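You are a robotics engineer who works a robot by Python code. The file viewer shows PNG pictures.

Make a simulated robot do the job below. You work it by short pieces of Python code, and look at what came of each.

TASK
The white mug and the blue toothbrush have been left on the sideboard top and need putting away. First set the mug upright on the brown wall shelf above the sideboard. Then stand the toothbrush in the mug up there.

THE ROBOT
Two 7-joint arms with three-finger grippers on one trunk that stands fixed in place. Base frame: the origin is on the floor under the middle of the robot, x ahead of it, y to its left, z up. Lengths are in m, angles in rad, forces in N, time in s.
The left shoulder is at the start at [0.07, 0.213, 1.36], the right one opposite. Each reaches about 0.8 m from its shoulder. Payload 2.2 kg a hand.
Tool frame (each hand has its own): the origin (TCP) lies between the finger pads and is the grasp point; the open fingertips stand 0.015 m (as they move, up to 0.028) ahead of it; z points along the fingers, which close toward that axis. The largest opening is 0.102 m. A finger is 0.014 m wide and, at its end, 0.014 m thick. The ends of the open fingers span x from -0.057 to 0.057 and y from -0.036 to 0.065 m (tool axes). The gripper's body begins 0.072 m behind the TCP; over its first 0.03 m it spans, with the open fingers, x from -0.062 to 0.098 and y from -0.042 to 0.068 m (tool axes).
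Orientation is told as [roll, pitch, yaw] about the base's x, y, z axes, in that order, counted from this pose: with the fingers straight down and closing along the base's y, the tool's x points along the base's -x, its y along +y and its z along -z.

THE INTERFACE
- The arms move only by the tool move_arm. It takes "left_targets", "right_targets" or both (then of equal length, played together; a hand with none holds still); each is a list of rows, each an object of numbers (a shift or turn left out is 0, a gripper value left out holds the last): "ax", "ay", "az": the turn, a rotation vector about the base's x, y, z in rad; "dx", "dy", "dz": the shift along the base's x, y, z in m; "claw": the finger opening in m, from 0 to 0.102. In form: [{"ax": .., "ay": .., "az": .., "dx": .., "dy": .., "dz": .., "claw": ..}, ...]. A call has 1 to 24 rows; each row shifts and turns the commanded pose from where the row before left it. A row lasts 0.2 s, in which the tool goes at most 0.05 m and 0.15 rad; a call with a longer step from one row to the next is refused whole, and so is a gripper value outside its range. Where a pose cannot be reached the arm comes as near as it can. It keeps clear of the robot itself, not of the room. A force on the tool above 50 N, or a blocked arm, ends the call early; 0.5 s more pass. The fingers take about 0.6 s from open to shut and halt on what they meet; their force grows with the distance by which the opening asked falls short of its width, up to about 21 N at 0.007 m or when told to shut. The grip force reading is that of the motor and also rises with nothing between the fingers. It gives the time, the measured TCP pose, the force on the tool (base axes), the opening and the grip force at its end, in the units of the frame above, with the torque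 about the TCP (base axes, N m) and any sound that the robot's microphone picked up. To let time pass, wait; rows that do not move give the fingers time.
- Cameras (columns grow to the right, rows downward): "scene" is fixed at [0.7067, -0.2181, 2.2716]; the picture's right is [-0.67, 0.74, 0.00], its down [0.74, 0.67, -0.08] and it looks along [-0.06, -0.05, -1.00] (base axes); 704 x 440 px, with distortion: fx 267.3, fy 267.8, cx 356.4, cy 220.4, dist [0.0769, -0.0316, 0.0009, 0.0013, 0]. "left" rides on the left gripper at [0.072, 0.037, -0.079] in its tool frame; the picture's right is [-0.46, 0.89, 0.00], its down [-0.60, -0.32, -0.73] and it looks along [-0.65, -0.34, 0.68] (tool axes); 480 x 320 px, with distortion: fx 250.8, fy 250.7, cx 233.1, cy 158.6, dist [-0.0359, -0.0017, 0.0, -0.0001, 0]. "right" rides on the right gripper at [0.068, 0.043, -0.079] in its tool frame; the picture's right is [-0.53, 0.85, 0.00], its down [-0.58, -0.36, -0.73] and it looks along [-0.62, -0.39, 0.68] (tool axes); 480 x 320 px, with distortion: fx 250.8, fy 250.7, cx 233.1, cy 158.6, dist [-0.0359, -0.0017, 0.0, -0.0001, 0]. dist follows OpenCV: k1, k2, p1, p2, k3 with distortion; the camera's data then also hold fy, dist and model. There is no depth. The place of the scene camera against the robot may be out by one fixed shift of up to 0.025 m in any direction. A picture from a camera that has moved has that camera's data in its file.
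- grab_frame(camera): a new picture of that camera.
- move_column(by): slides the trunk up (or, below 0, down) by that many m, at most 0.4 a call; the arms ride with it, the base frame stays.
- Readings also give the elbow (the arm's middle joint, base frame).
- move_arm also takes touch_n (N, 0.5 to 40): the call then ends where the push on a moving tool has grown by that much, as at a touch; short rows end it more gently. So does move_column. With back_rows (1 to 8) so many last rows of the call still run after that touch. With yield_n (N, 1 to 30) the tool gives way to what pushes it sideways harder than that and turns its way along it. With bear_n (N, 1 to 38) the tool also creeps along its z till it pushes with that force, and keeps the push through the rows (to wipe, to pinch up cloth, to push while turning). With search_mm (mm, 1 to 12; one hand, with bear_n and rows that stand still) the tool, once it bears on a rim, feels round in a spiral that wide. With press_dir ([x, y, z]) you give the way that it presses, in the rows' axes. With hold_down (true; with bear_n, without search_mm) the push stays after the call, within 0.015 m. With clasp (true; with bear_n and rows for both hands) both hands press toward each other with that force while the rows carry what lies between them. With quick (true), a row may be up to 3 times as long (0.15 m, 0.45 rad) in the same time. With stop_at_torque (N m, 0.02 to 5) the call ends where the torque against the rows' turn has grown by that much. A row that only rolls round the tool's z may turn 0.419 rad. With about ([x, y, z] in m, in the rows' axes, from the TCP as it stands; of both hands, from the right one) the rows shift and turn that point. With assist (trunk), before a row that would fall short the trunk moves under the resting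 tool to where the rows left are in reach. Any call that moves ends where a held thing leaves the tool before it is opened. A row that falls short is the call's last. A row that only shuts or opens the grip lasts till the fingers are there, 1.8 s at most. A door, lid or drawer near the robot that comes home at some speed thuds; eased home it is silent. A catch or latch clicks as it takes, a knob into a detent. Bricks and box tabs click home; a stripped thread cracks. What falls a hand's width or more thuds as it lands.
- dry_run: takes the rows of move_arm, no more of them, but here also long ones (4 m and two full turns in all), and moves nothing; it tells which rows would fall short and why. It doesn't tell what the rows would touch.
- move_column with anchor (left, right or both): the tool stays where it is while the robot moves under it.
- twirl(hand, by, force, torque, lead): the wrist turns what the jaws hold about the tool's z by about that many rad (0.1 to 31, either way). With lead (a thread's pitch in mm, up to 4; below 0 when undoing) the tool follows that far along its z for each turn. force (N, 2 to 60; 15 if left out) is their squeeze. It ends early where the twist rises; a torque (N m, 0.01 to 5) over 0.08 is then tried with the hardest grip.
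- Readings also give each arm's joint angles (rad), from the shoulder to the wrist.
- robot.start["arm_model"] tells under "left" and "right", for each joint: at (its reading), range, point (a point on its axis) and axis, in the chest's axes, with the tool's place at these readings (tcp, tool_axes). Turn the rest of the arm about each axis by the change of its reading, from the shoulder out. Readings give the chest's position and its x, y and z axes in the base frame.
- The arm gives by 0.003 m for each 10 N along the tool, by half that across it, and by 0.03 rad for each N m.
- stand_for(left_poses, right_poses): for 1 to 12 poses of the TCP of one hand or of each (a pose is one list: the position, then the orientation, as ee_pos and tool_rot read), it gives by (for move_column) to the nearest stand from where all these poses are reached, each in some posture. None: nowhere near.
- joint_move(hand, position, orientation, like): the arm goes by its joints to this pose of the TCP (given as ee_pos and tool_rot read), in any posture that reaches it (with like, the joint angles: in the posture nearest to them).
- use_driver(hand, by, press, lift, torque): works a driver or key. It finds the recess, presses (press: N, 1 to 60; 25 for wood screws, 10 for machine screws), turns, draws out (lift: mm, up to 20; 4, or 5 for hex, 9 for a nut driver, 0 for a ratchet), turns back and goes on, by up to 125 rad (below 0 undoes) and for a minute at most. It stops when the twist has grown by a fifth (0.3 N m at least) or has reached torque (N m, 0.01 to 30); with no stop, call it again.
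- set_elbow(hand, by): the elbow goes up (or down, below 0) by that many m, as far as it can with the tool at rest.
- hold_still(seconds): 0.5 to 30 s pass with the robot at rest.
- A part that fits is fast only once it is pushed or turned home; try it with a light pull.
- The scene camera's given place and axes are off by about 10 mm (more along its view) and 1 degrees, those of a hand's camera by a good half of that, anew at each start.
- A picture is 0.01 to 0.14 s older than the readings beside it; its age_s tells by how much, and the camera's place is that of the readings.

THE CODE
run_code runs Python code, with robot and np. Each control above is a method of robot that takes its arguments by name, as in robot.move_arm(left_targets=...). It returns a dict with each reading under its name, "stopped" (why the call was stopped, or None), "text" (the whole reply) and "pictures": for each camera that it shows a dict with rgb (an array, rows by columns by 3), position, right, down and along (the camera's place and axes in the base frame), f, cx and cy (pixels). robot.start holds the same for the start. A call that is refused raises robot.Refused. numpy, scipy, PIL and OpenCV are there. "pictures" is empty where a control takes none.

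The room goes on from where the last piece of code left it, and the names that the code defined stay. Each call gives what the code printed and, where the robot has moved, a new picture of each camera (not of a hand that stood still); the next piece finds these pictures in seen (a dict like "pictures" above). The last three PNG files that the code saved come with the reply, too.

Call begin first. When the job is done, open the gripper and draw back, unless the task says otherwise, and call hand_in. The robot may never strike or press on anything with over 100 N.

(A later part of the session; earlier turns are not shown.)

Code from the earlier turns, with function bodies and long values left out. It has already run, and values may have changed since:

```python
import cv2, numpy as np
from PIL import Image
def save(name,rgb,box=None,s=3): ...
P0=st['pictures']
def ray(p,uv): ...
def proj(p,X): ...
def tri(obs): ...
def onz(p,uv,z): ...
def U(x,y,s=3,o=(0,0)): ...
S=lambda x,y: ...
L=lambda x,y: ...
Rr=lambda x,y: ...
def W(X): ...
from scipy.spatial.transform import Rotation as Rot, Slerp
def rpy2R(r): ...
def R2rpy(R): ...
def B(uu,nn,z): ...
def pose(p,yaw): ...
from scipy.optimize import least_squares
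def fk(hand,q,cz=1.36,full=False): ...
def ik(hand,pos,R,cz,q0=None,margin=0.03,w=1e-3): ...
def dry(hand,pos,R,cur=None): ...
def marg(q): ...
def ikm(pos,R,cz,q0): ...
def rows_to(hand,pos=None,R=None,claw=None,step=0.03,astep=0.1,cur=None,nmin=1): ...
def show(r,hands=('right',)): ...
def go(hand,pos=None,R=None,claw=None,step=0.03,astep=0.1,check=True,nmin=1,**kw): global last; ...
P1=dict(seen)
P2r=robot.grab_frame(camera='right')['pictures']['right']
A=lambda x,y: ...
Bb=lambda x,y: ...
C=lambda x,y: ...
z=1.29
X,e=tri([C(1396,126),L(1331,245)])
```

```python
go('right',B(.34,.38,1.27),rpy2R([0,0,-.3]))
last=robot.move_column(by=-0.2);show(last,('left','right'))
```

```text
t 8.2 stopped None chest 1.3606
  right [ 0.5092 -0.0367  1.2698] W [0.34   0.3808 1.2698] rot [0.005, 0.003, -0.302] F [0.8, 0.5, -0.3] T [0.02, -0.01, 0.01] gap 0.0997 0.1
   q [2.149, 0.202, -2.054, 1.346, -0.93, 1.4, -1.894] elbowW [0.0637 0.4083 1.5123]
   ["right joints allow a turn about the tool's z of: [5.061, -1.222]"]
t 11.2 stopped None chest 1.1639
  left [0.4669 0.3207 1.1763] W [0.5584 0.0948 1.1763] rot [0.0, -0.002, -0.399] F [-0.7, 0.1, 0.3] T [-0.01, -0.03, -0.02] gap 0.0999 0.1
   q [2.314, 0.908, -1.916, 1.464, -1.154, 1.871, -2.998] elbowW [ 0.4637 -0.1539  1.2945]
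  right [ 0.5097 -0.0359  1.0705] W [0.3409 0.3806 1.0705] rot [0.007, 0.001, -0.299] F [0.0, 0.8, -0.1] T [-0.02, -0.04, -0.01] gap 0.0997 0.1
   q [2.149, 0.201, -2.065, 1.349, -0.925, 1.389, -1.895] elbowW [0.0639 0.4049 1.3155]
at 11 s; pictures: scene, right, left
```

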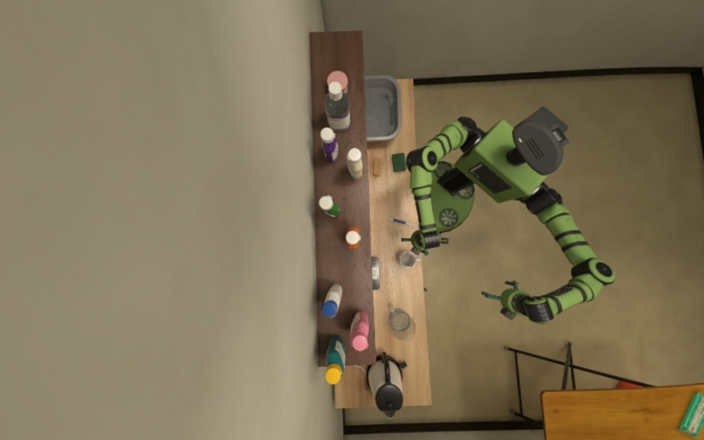

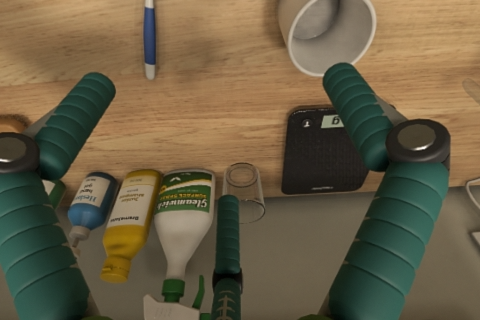

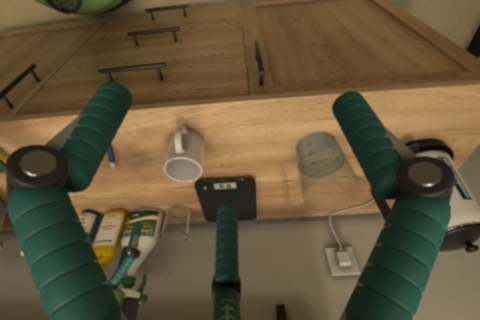

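```python
P3=dict(seen)
def grab(c='right'): return robot.grab_frame(camera=c)['pictures'][c]
go('right',B(.30,.27,1.0),rpy2R([0,0,-.3]));P4=grab()
go('right',B(.43,.33,1.0),rpy2R([0,0,-.3]));P5=grab()
save('a.png',P3['right']['rgb']);save('b.png',P4['rgb']);save('c.png',P5['rgb'])
```

```text
t 12.8 stopped None chest 1.1599
  right [0.4036 0.0157 1.0022] W [0.3007 0.2697 1.0022] rot [0.003, -0.004, -0.302] F [0.1, 0.0, 0.7] T [-0.01, 0.0, 0.04] gap 0.0997 0.0
   q [2.197, 0.131, -2.086, 1.791, -0.988, 1.1, -1.487] elbowW [0.072  0.3916 1.3245]
   ["right joints allow a turn about the tool's z of: [5.061, -1.571]"]
t 14.4 stopped None chest 1.1599
  right [0.5378 0.0668 0.9979] W [0.4326 0.3264 0.9979] rot [-0.003, 0.008, -0.3] F [0.2, -1.0, -0.5] T [0.0, -0.02, -0.01] gap 0.0997 0.1
   q [1.899, -0.168, -2.049, 0.874, -0.969, 1.407, -1.932] elbowW [0.1567 0.3459 1.2439]
   ["right joints allow a turn about the tool's z of: [5.061, -1.047]"]
at 14 s; pictures: scene, right, a.png, b.png, c.png
```

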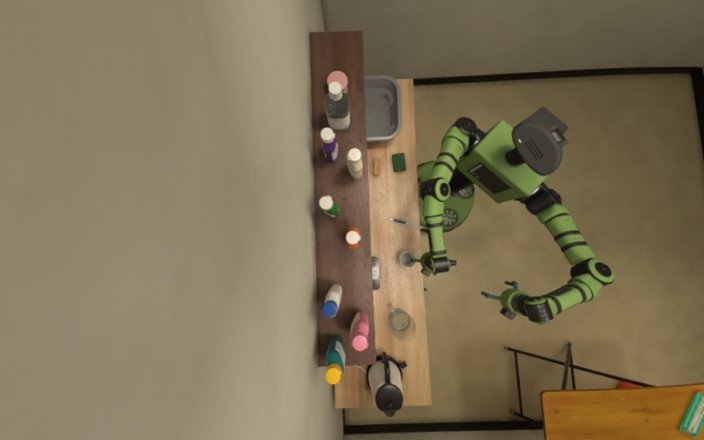

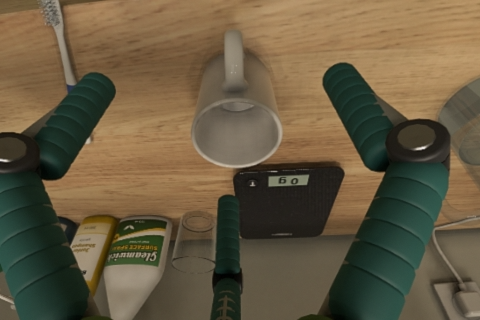

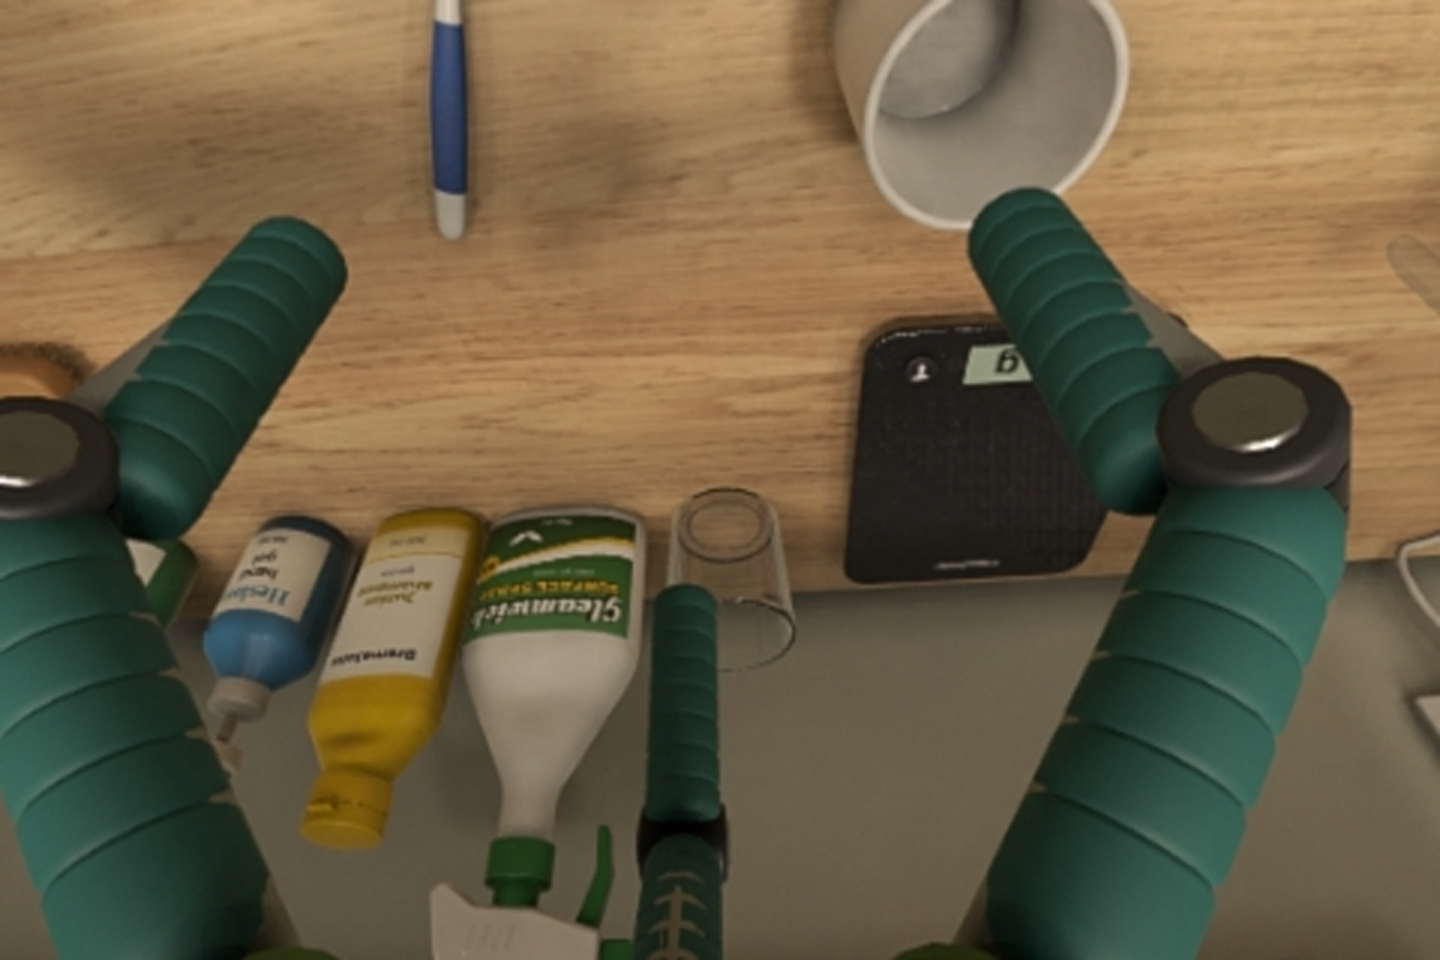

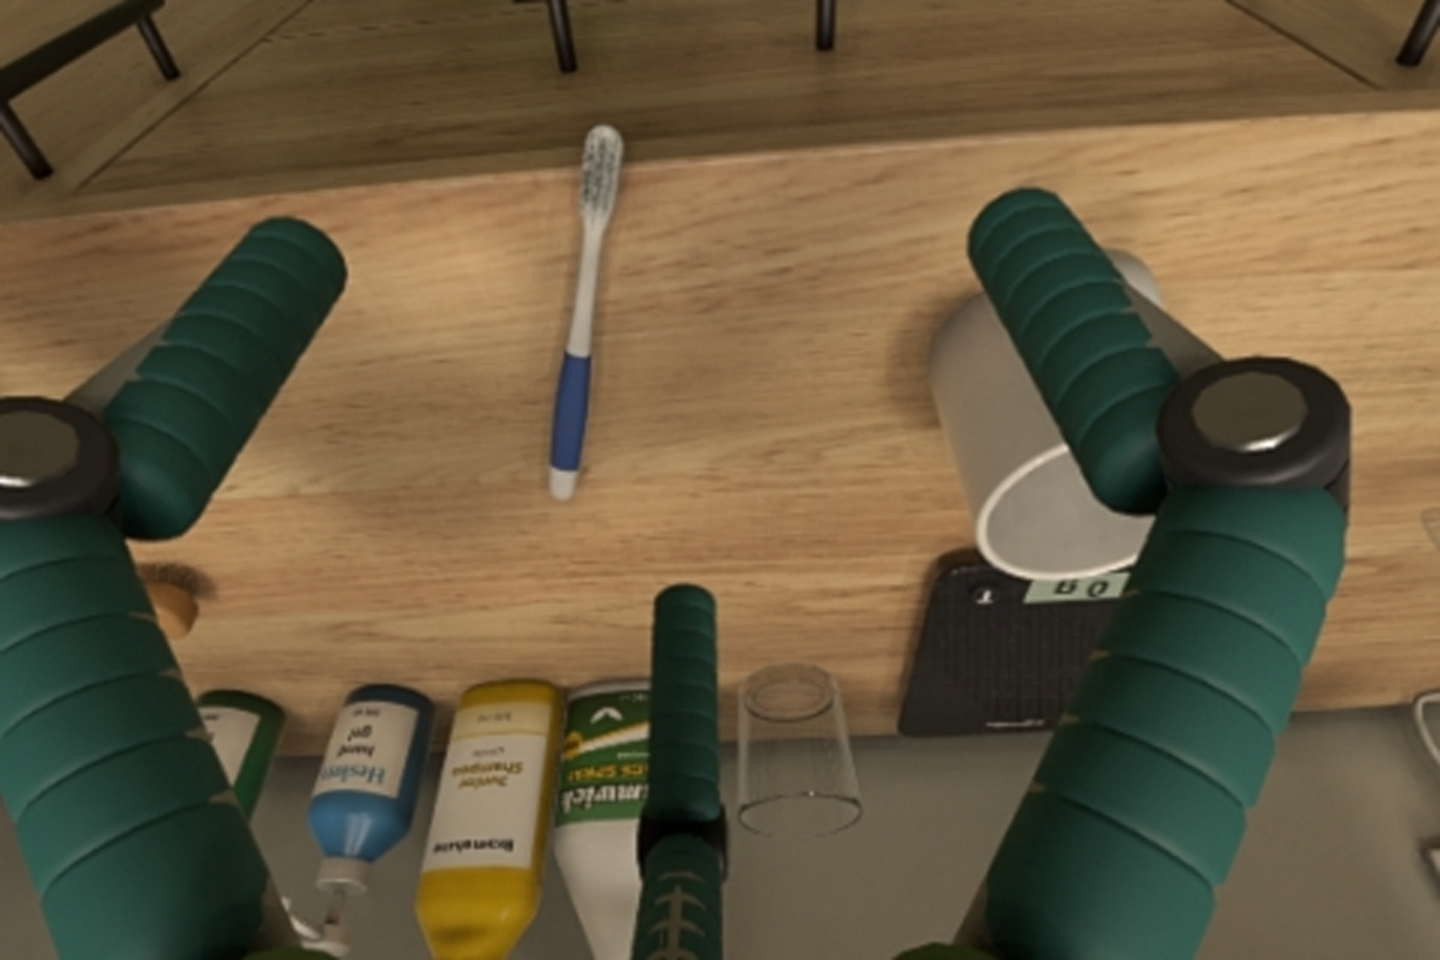

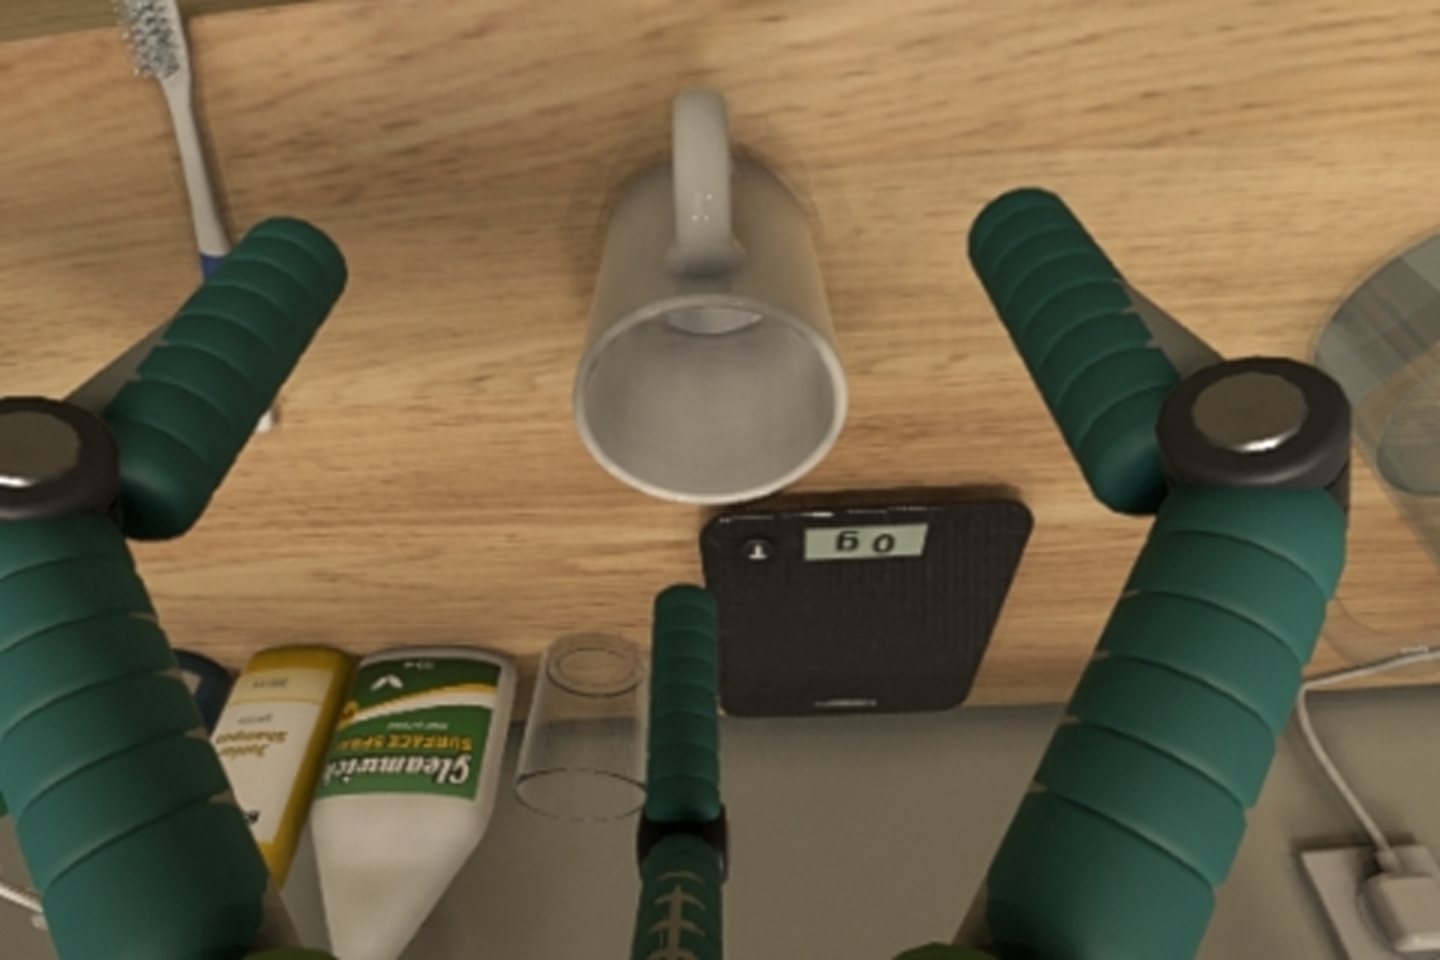

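```python
def fitcircle(obs,x0):
    def f(x):
        out=[]
        for p,uvs in obs:
            for uv in uvs:
                X=onz(p,uv,x[2]);out.append(np.hypot(*(X[:2]-x[:2]))-x[3])
        return np.array(out)
    s=least_squares(f,x0);return s.x,s.fun
obs=[(P5,[U(*a) for a in [(574,400),(848,398),(708,504),(706,294)]]),
     (P3['right'],[U(*a) for a in [(862,130),(1130,65),(950,229),(900,205),(915,8)]]),
     (P4,[U(*a) for a in [(977,530),(1060,581),(1060,446),(1000,569)]])]
x,res=fitcircle(obs,[.587,.012,.92,.04]);print(x,W(x[:3]),res)
mug=x
def overlay(p,curves,name,s=3,box=None):
    im=cv2.resize(p['rgb'],None,fx=s,fy=s,interpolation=cv2.INTER_CUBIC)
    for c,col in curves:
        for q in (proj(p,c)+.5)*s-.5:
            if np.all(np.abs(q)<5000): cv2.circle(im,(int(round(q[0])),int(round(q[1]))),1,col,-1)
    if box: im=im[box[1]:box[3],box[0]:box[2]]
    Image.fromarray(im).save(name)
def circ(c,r,N=48): 
    t=np.linspace(0,2*np.pi,N,endpoint=False);return np.array(c)+r*np.c_[np.cos(t),np.sin(t),0*t]
Rt=rpy2R(last['right_tool_rot']);pt=np.array(last['right_ee_pos'])
cv=[(circ(x[:3],x[3]),(255,0,0)),(circ([x[0],x[1],.825],x[3]),(0,0,255))]
for a in (90,210,330):
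    for z in (.008,-.01):
        c=circ([.057*np.cos(np.radians(a)),.057*np.sin(np.radians(a)),z],.007,20)
        cv.append((c@Rt.T+pt,(255,255,0)))
overlay(P5,cv,'a.png')
D=lambda x,y:(P3['right'],U(x,y));E=lambda x,y:(P4,U(x,y));F=lambda x,y:(P5,U(x,y))
for k,v in dict(end=[D(452,238),E(562,499)],blue1=[D(451,194),E(565,470)],blue2=[D(449,24),E(578,355),F(213,255)],tare=[D(921,371),E(987,595),F(758,550)]).items():
    X,e=tri(v);print(k,X,W(X),e)
```

```text
[0.5828 0.0186 0.9147 0.0398] [0.4313 0.3923 0.9147] [-0.0016  0.0001 -0.0011  0.0008  0.0004 -0.0009  0.0003 -0.0008  0.0005
  0.0001  0.0014 -0.      0.0008]
end [ 0.4852 -0.1841  0.8276] [0.2202 0.47   0.8276] [0.0001, 0.0001]
blue1 [ 0.4746 -0.1646  0.8279] [0.2261 0.4485 0.8279] [0.0002, 0.0002]
blue2 [ 0.4411 -0.1034  0.8251] [0.2447 0.3813 0.8251] [0.0003, 0.0006, 0.0006]
tare [ 0.7073 -0.0861  0.8402] [0.4479 0.5542 0.8402] [0.0003, 0.0005, 0.0006]
at 14 s; pictures: a.png
```

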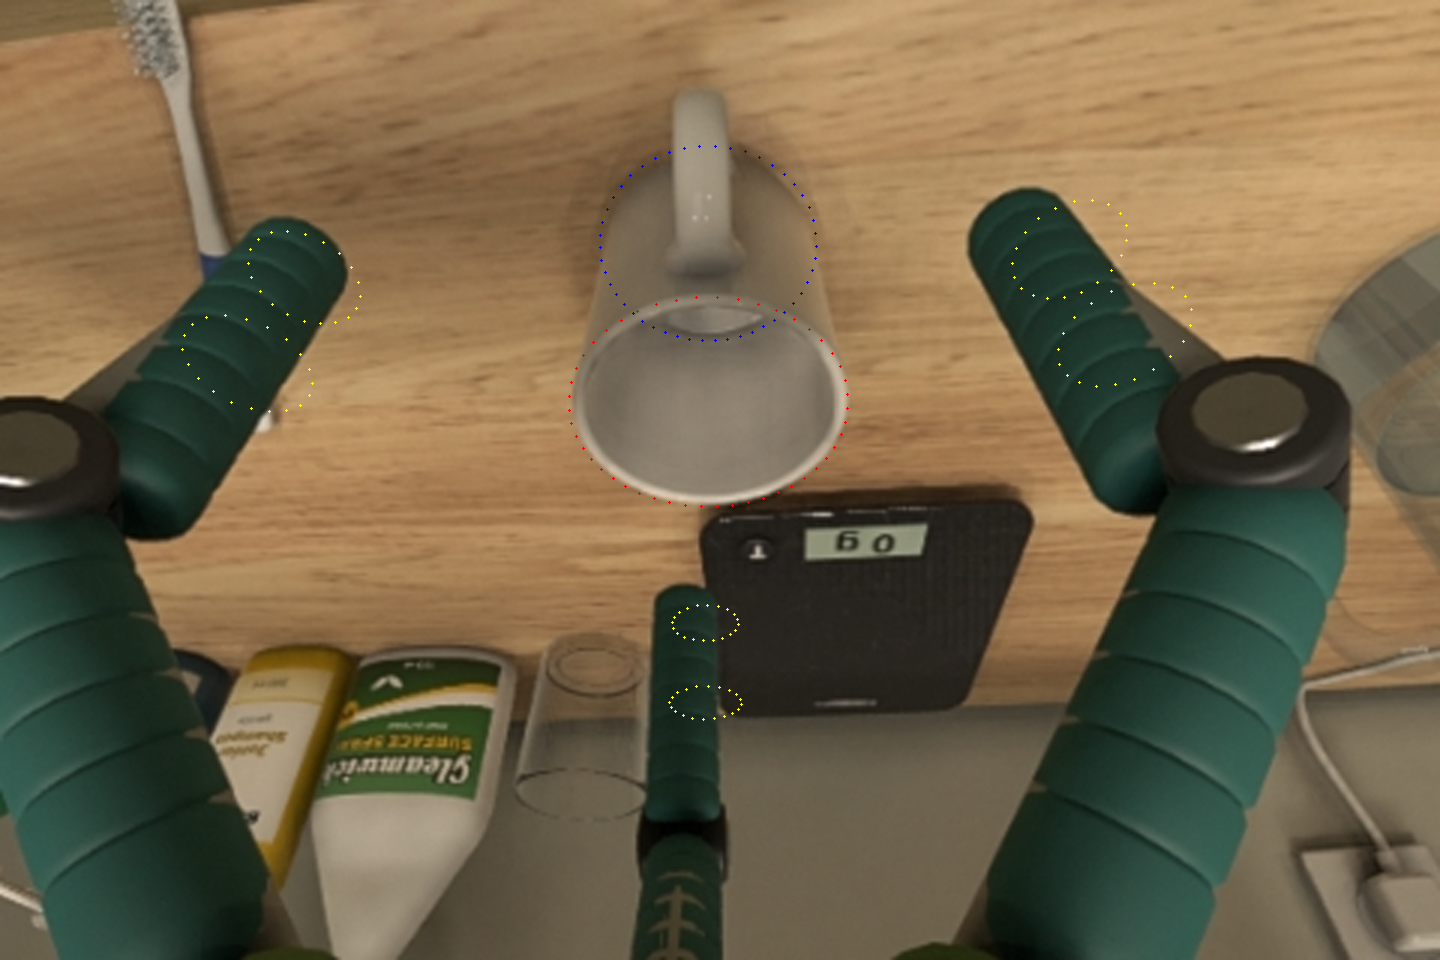

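```python
def tagged():
    r=robot.grab_frame(camera='right');p=dict(r['pictures']['right'])
    return p
cal=[P3['right'],P4,P5]
for (uu,nn,z,rpy) in [(.40,.33,1.0,[0,0,-.8]),(.42,.42,1.02,[0,0,-1.4]),(.38,.45,1.0,[0,0,-2.0]),(.3,.36,.98,[0,0,-.7]),(.25,.34,1.0,[0,0,.3]),(.33,.33,1.0,[0.15,0.2,-.2])]:
    r=go('right',B(uu,nn,z),rpy2R(rpy))
    robot.hold_still(seconds=0.5)
    cal.append(tagged())
Image.fromarray(np.vstack([np.hstack([p['rgb'] for p in cal[i:i+3]]) for i in (0,3,6)])).save('a.png')
```

```text
t 16.0 stopped None chest 1.1597
  right [0.5178 0.038  0.9996] W [0.3982 0.3332 0.9996] rot [-0.001, 0.0, -0.802] F [0.6, -0.6, -0.2] T [0.0, -0.02, 0.01] gap 0.0997 0.1
   q [2.025, -0.052, -2.143, 1.164, -0.892, 1.274, -1.365] elbowW [0.1253 0.3643 1.2822]
   ["right joints allow a turn about the tool's z of: [4.538, -1.745]"]
t 18.2 stopped None chest 1.1597
  right [ 0.595  -0.0092  1.0189] W [0.4208 0.4208 1.0189] rot [-0.005, -0.003, -1.395] F [0.3, -1.5, 0.3] T [0.02, 0.0, 0.0] gap 0.0997 0.1
   q [1.906, -0.126, -2.215, 0.646, -0.826, 1.477, -1.126] elbowW [0.1476 0.3569 1.2386]
   ["right joints allow a turn about the tool's z of: [4.189, -1.92]"]
t 20.7 stopped None chest 1.1615
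  right [ 0.5849 -0.0588  1.0004] W [0.379  0.4494 1.0004] rot [0.002, -0.007, -2.001] F [-0.6, -1.0, 0.5] T [0.01, -0.03, -0.01] gap 0.0997 0.1
   q [1.944, 0.082, -2.189, 0.962, -0.922, 1.358, -0.452] elbowW [0.1078 0.4035 1.2567]
   ["right joints allow a turn about the tool's z of: [3.491, -2.618]"]
t 24.4 stopped None chest 1.1614
  right [ 0.4658 -0.0508  0.9794] W [0.299  0.3607 0.9794] rot [0.008, 0.001, -0.705] F [0.6, 1.2, 0.0] T [0.04, 0.05, -0.03] gap 0.0997 0.1
   q [2.021, 0.335, -2.051, 1.691, -1.162, 1.22, -1.255] elbowW [0.0472 0.4428 1.2761]
   ["right joints allow a turn about the tool's z of: [4.538, -1.745]"]
t 27.5 stopped None chest 1.161
  right [ 0.4162 -0.0718  1.0011] W [0.2488 0.3413 1.0011] rot [0.0, 0.0, 0.301] F [-0.2, 0.4, 0.0] T [-0.03, 0.01, -0.04] gap 0.0997 0.0
   q [2.037, 0.476, -1.937, 1.927, -1.222, 1.307, -2.115] elbowW [0.0053 0.4652 1.2767]
   ["right joints allow a turn about the tool's z of: [5.585, -0.873]"]
t 29.7 stopped None chest 1.161
  right [ 0.4677 -0.0043  1.0015] W [0.3328 0.3287 1.0015] rot [0.144, 0.202, -0.202] F [-0.8, -0.5, 0.2] T [-0.02, -0.02, 0.0] gap 0.0999 0.1
   q [1.895, 0.302, -1.881, 1.484, -1.0, 1.316, -1.871] elbowW [0.061  0.4435 1.2449]
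   ["right joints allow a turn about the tool's z of: [5.236, -1.222]"]
at 30 s; pictures: scene, right, a.png
```

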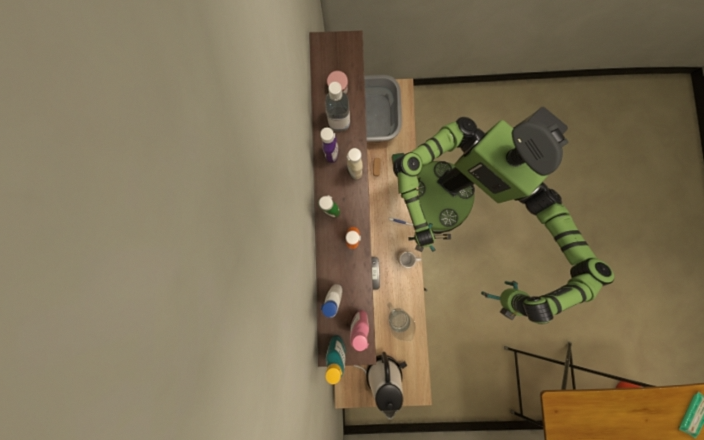

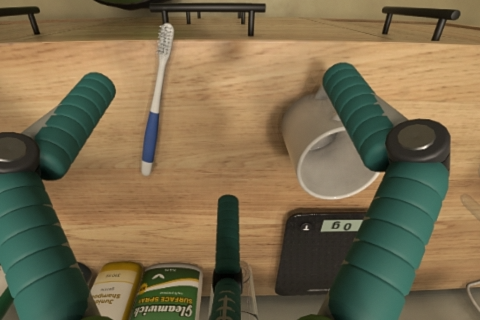

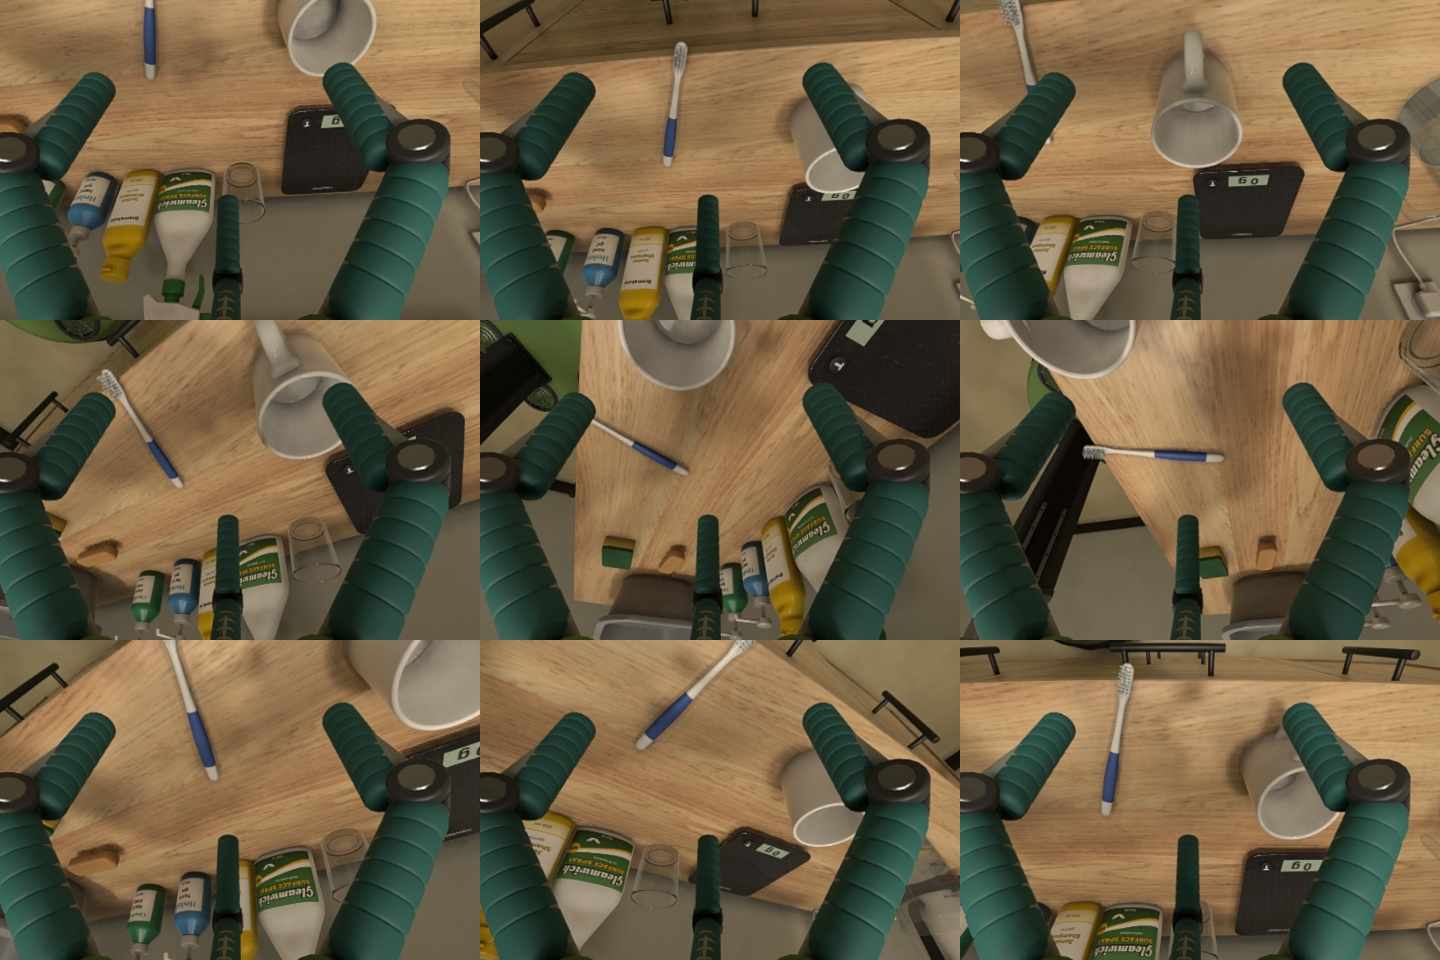

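```python
sift=cv2.SIFT_create(contrastThreshold=0.01)
def fingermask(p):
    st_=np.stack([q['rgb'].astype(float) for q in cal]);sd=st_.std(0).mean(-1)
    m=np.median(st_,0);f=((m[...,1]>m[...,0]+8)&(sd<16))|((sd<12)&(m.mean(-1)<80))
    return (~cv2.dilate(f.astype(np.uint8),np.ones((13,13),np.uint8)).astype(bool)).astype(np.uint8)*255
mk=cv2.resize(fingermask(None),None,fx=2,fy=2,interpolation=cv2.INTER_NEAREST)
feat=[]
for p in cal:
    g=cv2.resize(cv2.cvtColor(p['rgb'],cv2.COLOR_RGB2GRAY),None,fx=2,fy=2,interpolation=cv2.INTER_CUBIC)
    k,d=sift.detectAndCompute(g,mk);feat.append((np.array([(np.array(a.pt)+.5)/2-.5-0.125 for a in k]),d))
M=[]
bf=cv2.BFMatcher()
for i in range(9):
    for j in range(i+1,9):
        c=0
        for a,b in bf.knnMatch(feat[i][1],feat[j][1],k=2):
            if a.distance<.75*b.distance:
                ua,ub=feat[i][0][a.queryIdx],feat[j][0][a.trainIdx]
                X,e=tri([(cal[i],ua),(cal[j],ub)])
                if max(e)<.004 and .8<X[2]<1.0 and np.linalg.norm(X-cal[i]['position'])>.1: M.append((i,j,ua,ub));c+=1
        print(c,end=' ')
    print()
def normc(p,uv):
    K=np.array([[p['f'],0,p['cx']],[0,p['fy'],p['cy']],[0,0,1.]])
    return np.r_[cv2.undistortPointsIter(np.array([[uv]],float),K,np.array(p['dist'],float),None,None,(3,50,1e-9))[0,0],1]
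I=np.array([m[0] for m in M]);J=np.array([m[1] for m in M])
NA=np.array([normc(cal[0],m[2]) for m in M]);NB=np.array([normc(cal[0],m[3]) for m in M])
Rs=np.array([np.array([p['right'],p['down'],p['along']]).T for p in cal]);Ps=np.array([p['position'] for p in cal])
Rs=Rot.from_matrix(Rs).as_matrix()
def f(x):
    dR=Rot.from_rotvec(x[3:6]).as_matrix();nz=x[6:].reshape(9,6)
    R=Rot.from_rotvec(nz[:,3:]).as_matrix()@Rs@dR;P=Ps+Rs@x[:3]+nz[:,:3]
    a=np.einsum('nij,nj->ni',R[I],NA);b=np.einsum('nij,nj->ni',R[J],NB);t=P[J]-P[I]
    e=np.einsum('ni,ni->n',a,np.cross(t,b));den=np.sqrt((np.cross(t,b)**2).sum(1)+(np.cross(t,a)**2).sum(1))
    r=e/den*250/.4;r=np.sign(r)*np.sqrt(np.log1p(r*r/2)*2)
    return np.r_[r,x[:3]/.004,x[3:6]/.008,(nz[:,:3]/.0005).ravel(),(nz[:,3:]/.0015).ravel()]
s=least_squares(f,np.zeros(60),x_scale=.001)
print(len(M),s.x[:6],np.sqrt(np.diag(np.linalg.inv(s.jac.T@s.jac)))[:6],np.median(np.abs(s.fun[:len(M)])))
print(s.x[6:].reshape(9,6))
```

```text
131 116 117 102 9 134 108 206 
110 80 28 20 102 110 160 
198 62 24 82 89 171 
119 24 207 98 113 
124 82 62 82 
39 14 25 
166 204 
164 

3682 [ 0.0044  0.0008 -0.0029  0.0066  0.0047 -0.0019] [0.0006 0.0015 0.0015 0.0011 0.0022 0.0021] 0.3037563585115218
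[[ 0.      0.0001 -0.0004 -0.001  -0.0007 -0.0002]
 [-0.0001  0.0001 -0.0005 -0.0003  0.0006 -0.0006]
 [-0.0003 -0.0001  0.0006  0.0006 -0.      0.0012]
 [ 0.0006  0.0005  0.0001  0.0011  0.0002  0.0001]
 [ 0.0003  0.0005 -0.0007 -0.0007 -0.0007 -0.001 ]
 [-0.0004 -0.0003 -0.0003  0.0005  0.0003 -0.0006]
 [-0.0002 -0.0006  0.0001  0.0007 -0.0006 -0.0003]
 [ 0.0001  0.0001  0.0005 -0.0014 -0.0001  0.0001]
 [ 0.     -0.0003  0.0005  0.0007 -0.0006  0.0013]]
at 30 s; pictures: none, as the robot has not moved
```

```python
cc=s.x[:6].copy()
def fix(p):
    R=Rot.from_matrix(np.array([p['right'],p['down'],p['along']]).T).as_matrix()
    q=dict(p);q['position']=np.array(p['position'])+R@cc[:3];R=R@Rot.from_rotvec(cc[3:]).as_matrix()
    q['right'],q['down'],q['along']=R.T;return q
x,res=fitcircle([(fix(p),v) for p,v in obs],[.587,.012,.92,.04]);print(x,W(x[:3]),res);mug=x
fx=lambda o:(fix(o[0]),o[1])
for k,v in dict(end=[D(452,238),E(562,499)],blue1=[D(451,194),E(565,470)],blue2=[D(449,24),E(578,355),F(213,255)],knot=[A(828,518),Bb(545,550)]).items():
    X,e=tri([fx(o) for o in v]);print(k,X,W(X),e)
XX=np.array([tri([(fix(cal[i]),a),(fix(cal[j]),b)])[0] for i,j,a,b in M])
WW=np.array([W(a) for a in XX]);sel=(WW[:,1]>.32)&(WW[:,1]<.52)&(WW[:,2]<.835)
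print('table z',np.percentile(WW[sel,2],[10,25,50,75,90]),sel.sum())
cv=[(circ(x[:3],x[3]),(255,0,0)),(circ([x[0],x[1],np.median(WW[sel,2])],x[3]),(0,0,255))]
for a in (90,210,330):
    for z in (.008,-.01):
        c=circ([.057*np.cos(np.radians(a)),.057*np.sin(np.radians(a)),z],.007,20)
        cv.append((c@Rt.T+pt,(255,255,0)))
overlay(fix(P5),cv,'a.png')
overlay(fix(cal[4]),cv[:2],'b.png',2)
```

```text
[0.5848 0.0245 0.9163 0.0397] [0.437  0.3895 0.9163] [-0.0015  0.0001 -0.0008  0.0002  0.0006 -0.0005  0.0002 -0.0008  0.0008
  0.0001  0.001  -0.0001  0.0005]
end [ 0.4878 -0.1779  0.8285] [0.2264 0.4673 0.8285] [0.0002, 0.0002]
blue1 [ 0.4771 -0.1584  0.829 ] [0.2322 0.4458 0.829 ] [0.0, 0.0]
blue2 [ 0.4435 -0.0975  0.8266] [0.2505 0.3787 0.8266] [0.0002, 0.0004, 0.0003]
knot [ 0.6154 -0.3651  1.2865] [0.1876 0.6905 1.2865] [0.001, 0.001]
table z [0.8161 0.8184 0.8199 0.8218 0.825 ] 1221
at 30 s; pictures: a.png, b.png
```

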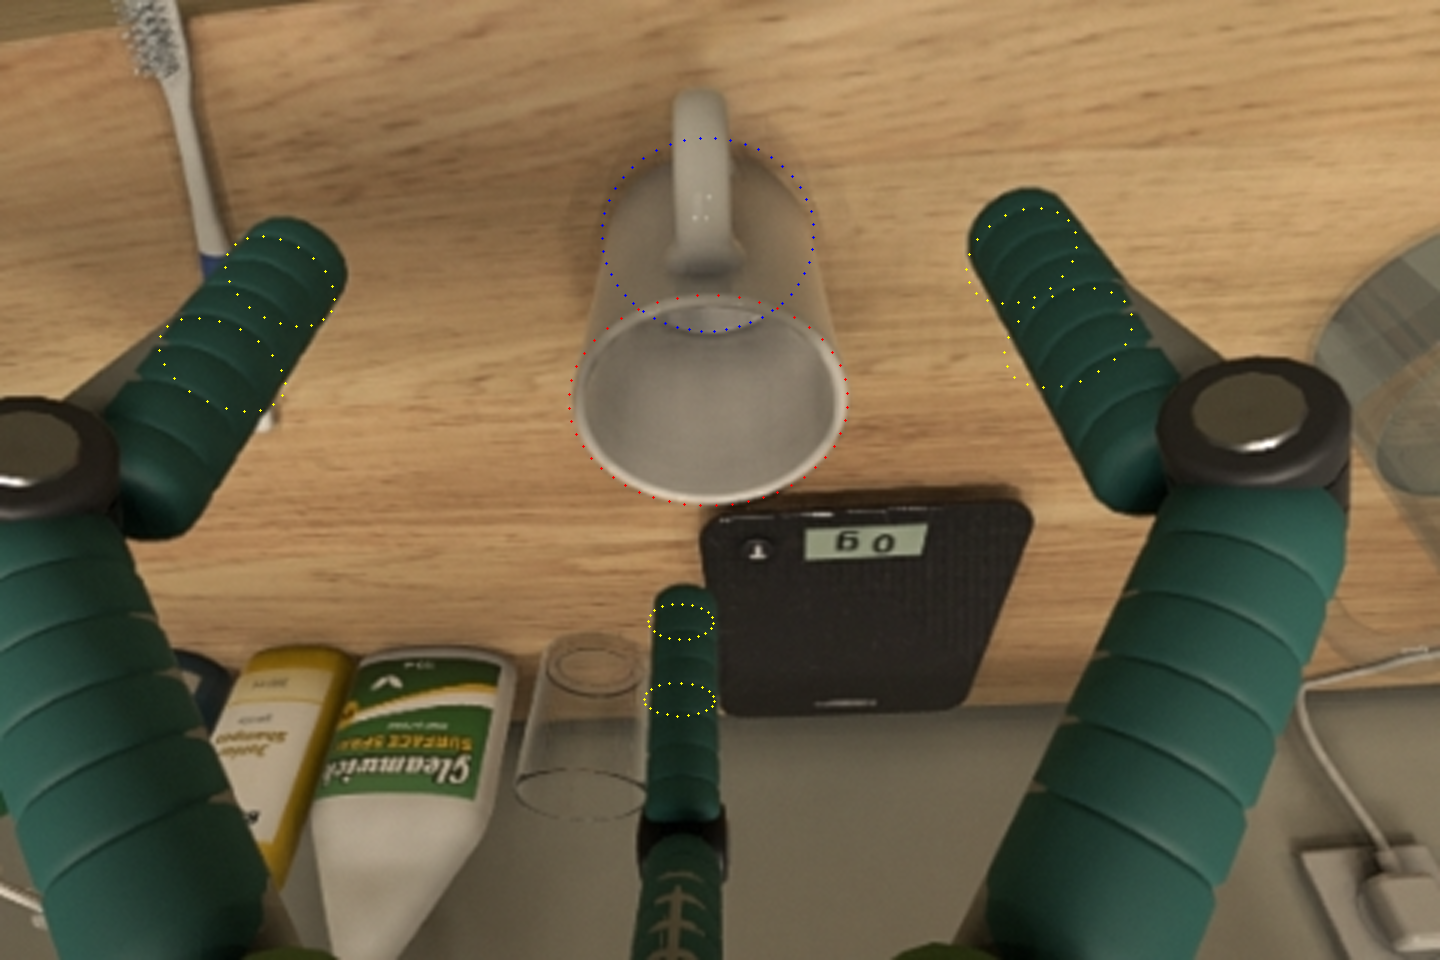

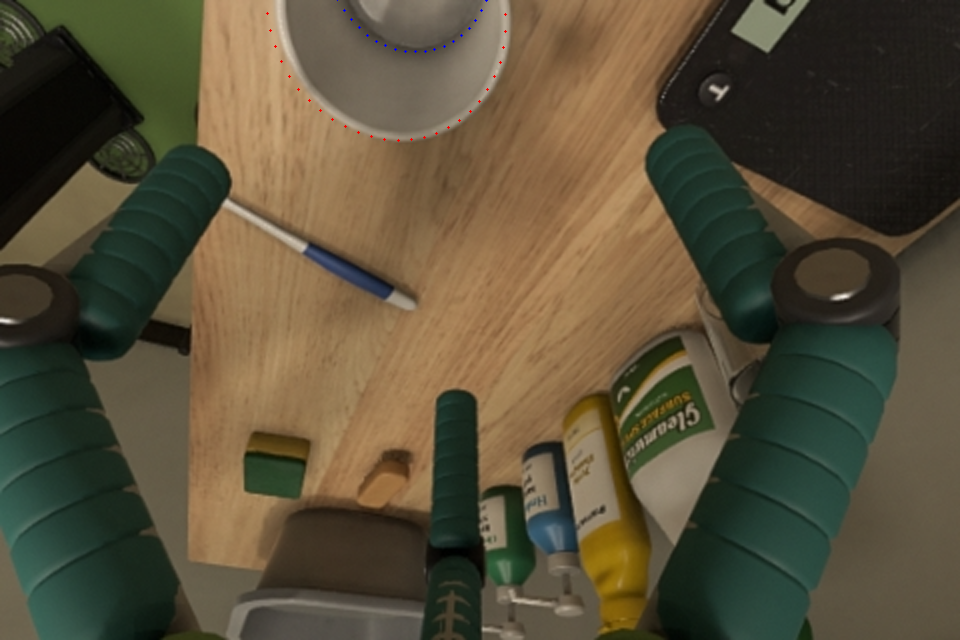

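```python
Rg=rpy2R([0,0,-.3])
go('right',B(.437,.391,.98),Rg,claw=0.102)
go('right',B(.437,.391,.945),Rg,step=.015)
p=fix(grab());Pm=p
overlay(p,[(circ(B(.437,.391,.916),.039),(255,0,0))],'a.png')
```

```text
t 31.9 stopped None chest 1.1598
  right [0.5851 0.0227 0.9797] W [0.4359 0.391  0.9797] rot [0.001, 0.002, -0.299] F [-0.5, 0.4, -0.7] T [0.02, 0.0, -0.01] gap 0.0996 0.1
   q [1.768, -0.141, -1.97, 0.653, -1.112, 1.478, -2.112] elbowW [0.1584 0.3581 1.2057]
   ["right joints allow a turn about the tool's z of: [5.236, -0.873]"]
t 32.9 stopped None chest 1.1599
  right [0.5845 0.0245 0.944 ] W [0.4367 0.3893 0.944 ] rot [0.001, 0.001, -0.299] F [0.9, 0.0, -0.3] T [0.01, 0.0, 0.02] gap 0.0996 0.0
   q [1.709, -0.14, -1.988, 0.67, -1.14, 1.417, -2.094] elbowW [0.1604 0.3578 1.1886]
   ["right joints allow a turn about the tool's z of: [5.236, -0.873]"]
at 33 s; pictures: scene, right, a.png
```

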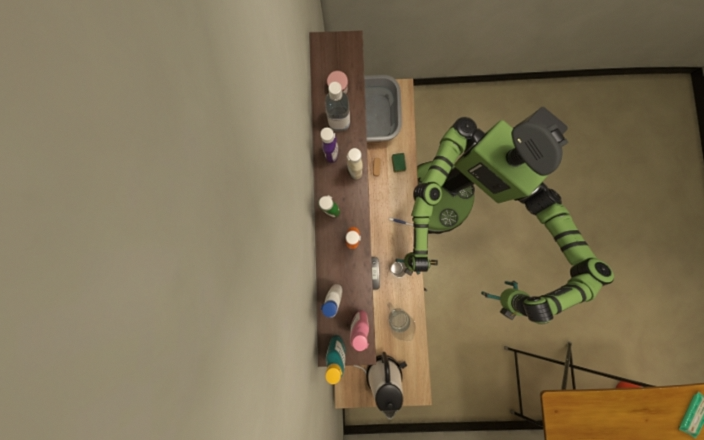

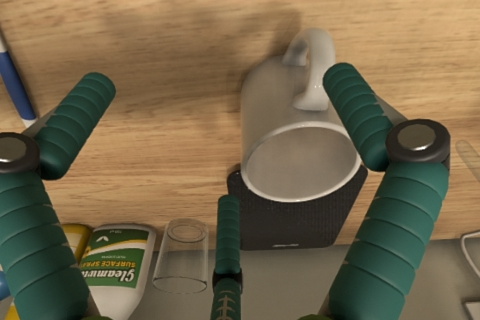

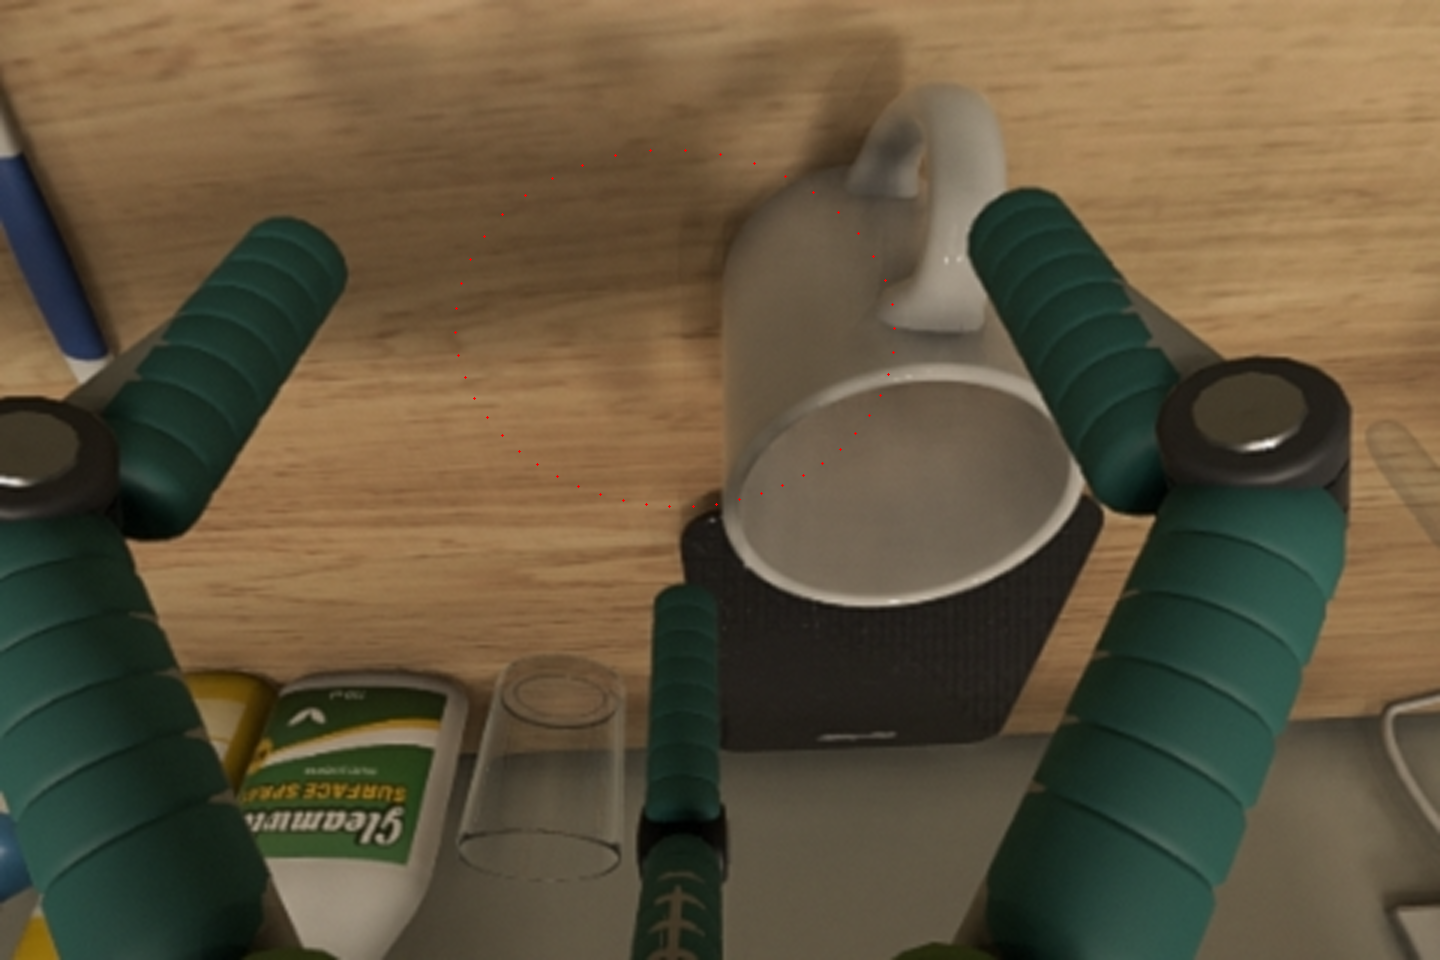

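```python
o1=(Pm,[U(*a) for a in [(723,510),(880,607),(940,364),(800,400),(1050,540),(770,585)]])
print([W(onz(Pm,a,.916)) for a in o1[1]])
go('right',B(.44,.38,.99),Rg)
pa=fix(grab());robot.hold_still(seconds=2);pb=fix(grab())
print('change',np.abs(pa['rgb'].astype(int)-pb['rgb']).mean())
sc=grab('scene');lf=grab('left')
save('a.png',pb['rgb']);save('b.png',np.hstack([P0['scene']['rgb'][20:430,290:470],sc['rgb'][20:430,290:470]]),None,3);save('c.png',lf['rgb'],None,2)
```

```text
[array([0.4442, 0.4318, 0.916 ]), array([0.4832, 0.4724, 0.916 ]), array([0.4849, 0.3936, 0.916 ]), array([0.4598, 0.4009, 0.916 ]), array([0.5197, 0.447 , 0.916 ]), array([0.4548, 0.4609, 0.916 ])]
t 34.0 stopped None chest 1.1598
  right [0.5809 0.034  0.9865] W [0.4407 0.38   0.9865] rot [0.001, 0.001, -0.299] F [-0.1, -0.4, -0.6] T [0.03, 0.03, 0.03] gap 0.0996 0.1
   q [1.777, -0.161, -1.951, 0.653, -1.119, 1.492, -2.087] elbowW [0.1617 0.3534 1.2086]
   ["right joints allow a turn about the tool's z of: [5.236, -0.873]"]
change 1.1795941840277777
at 36 s; pictures: scene, right, a.png, b.png, c.png
```

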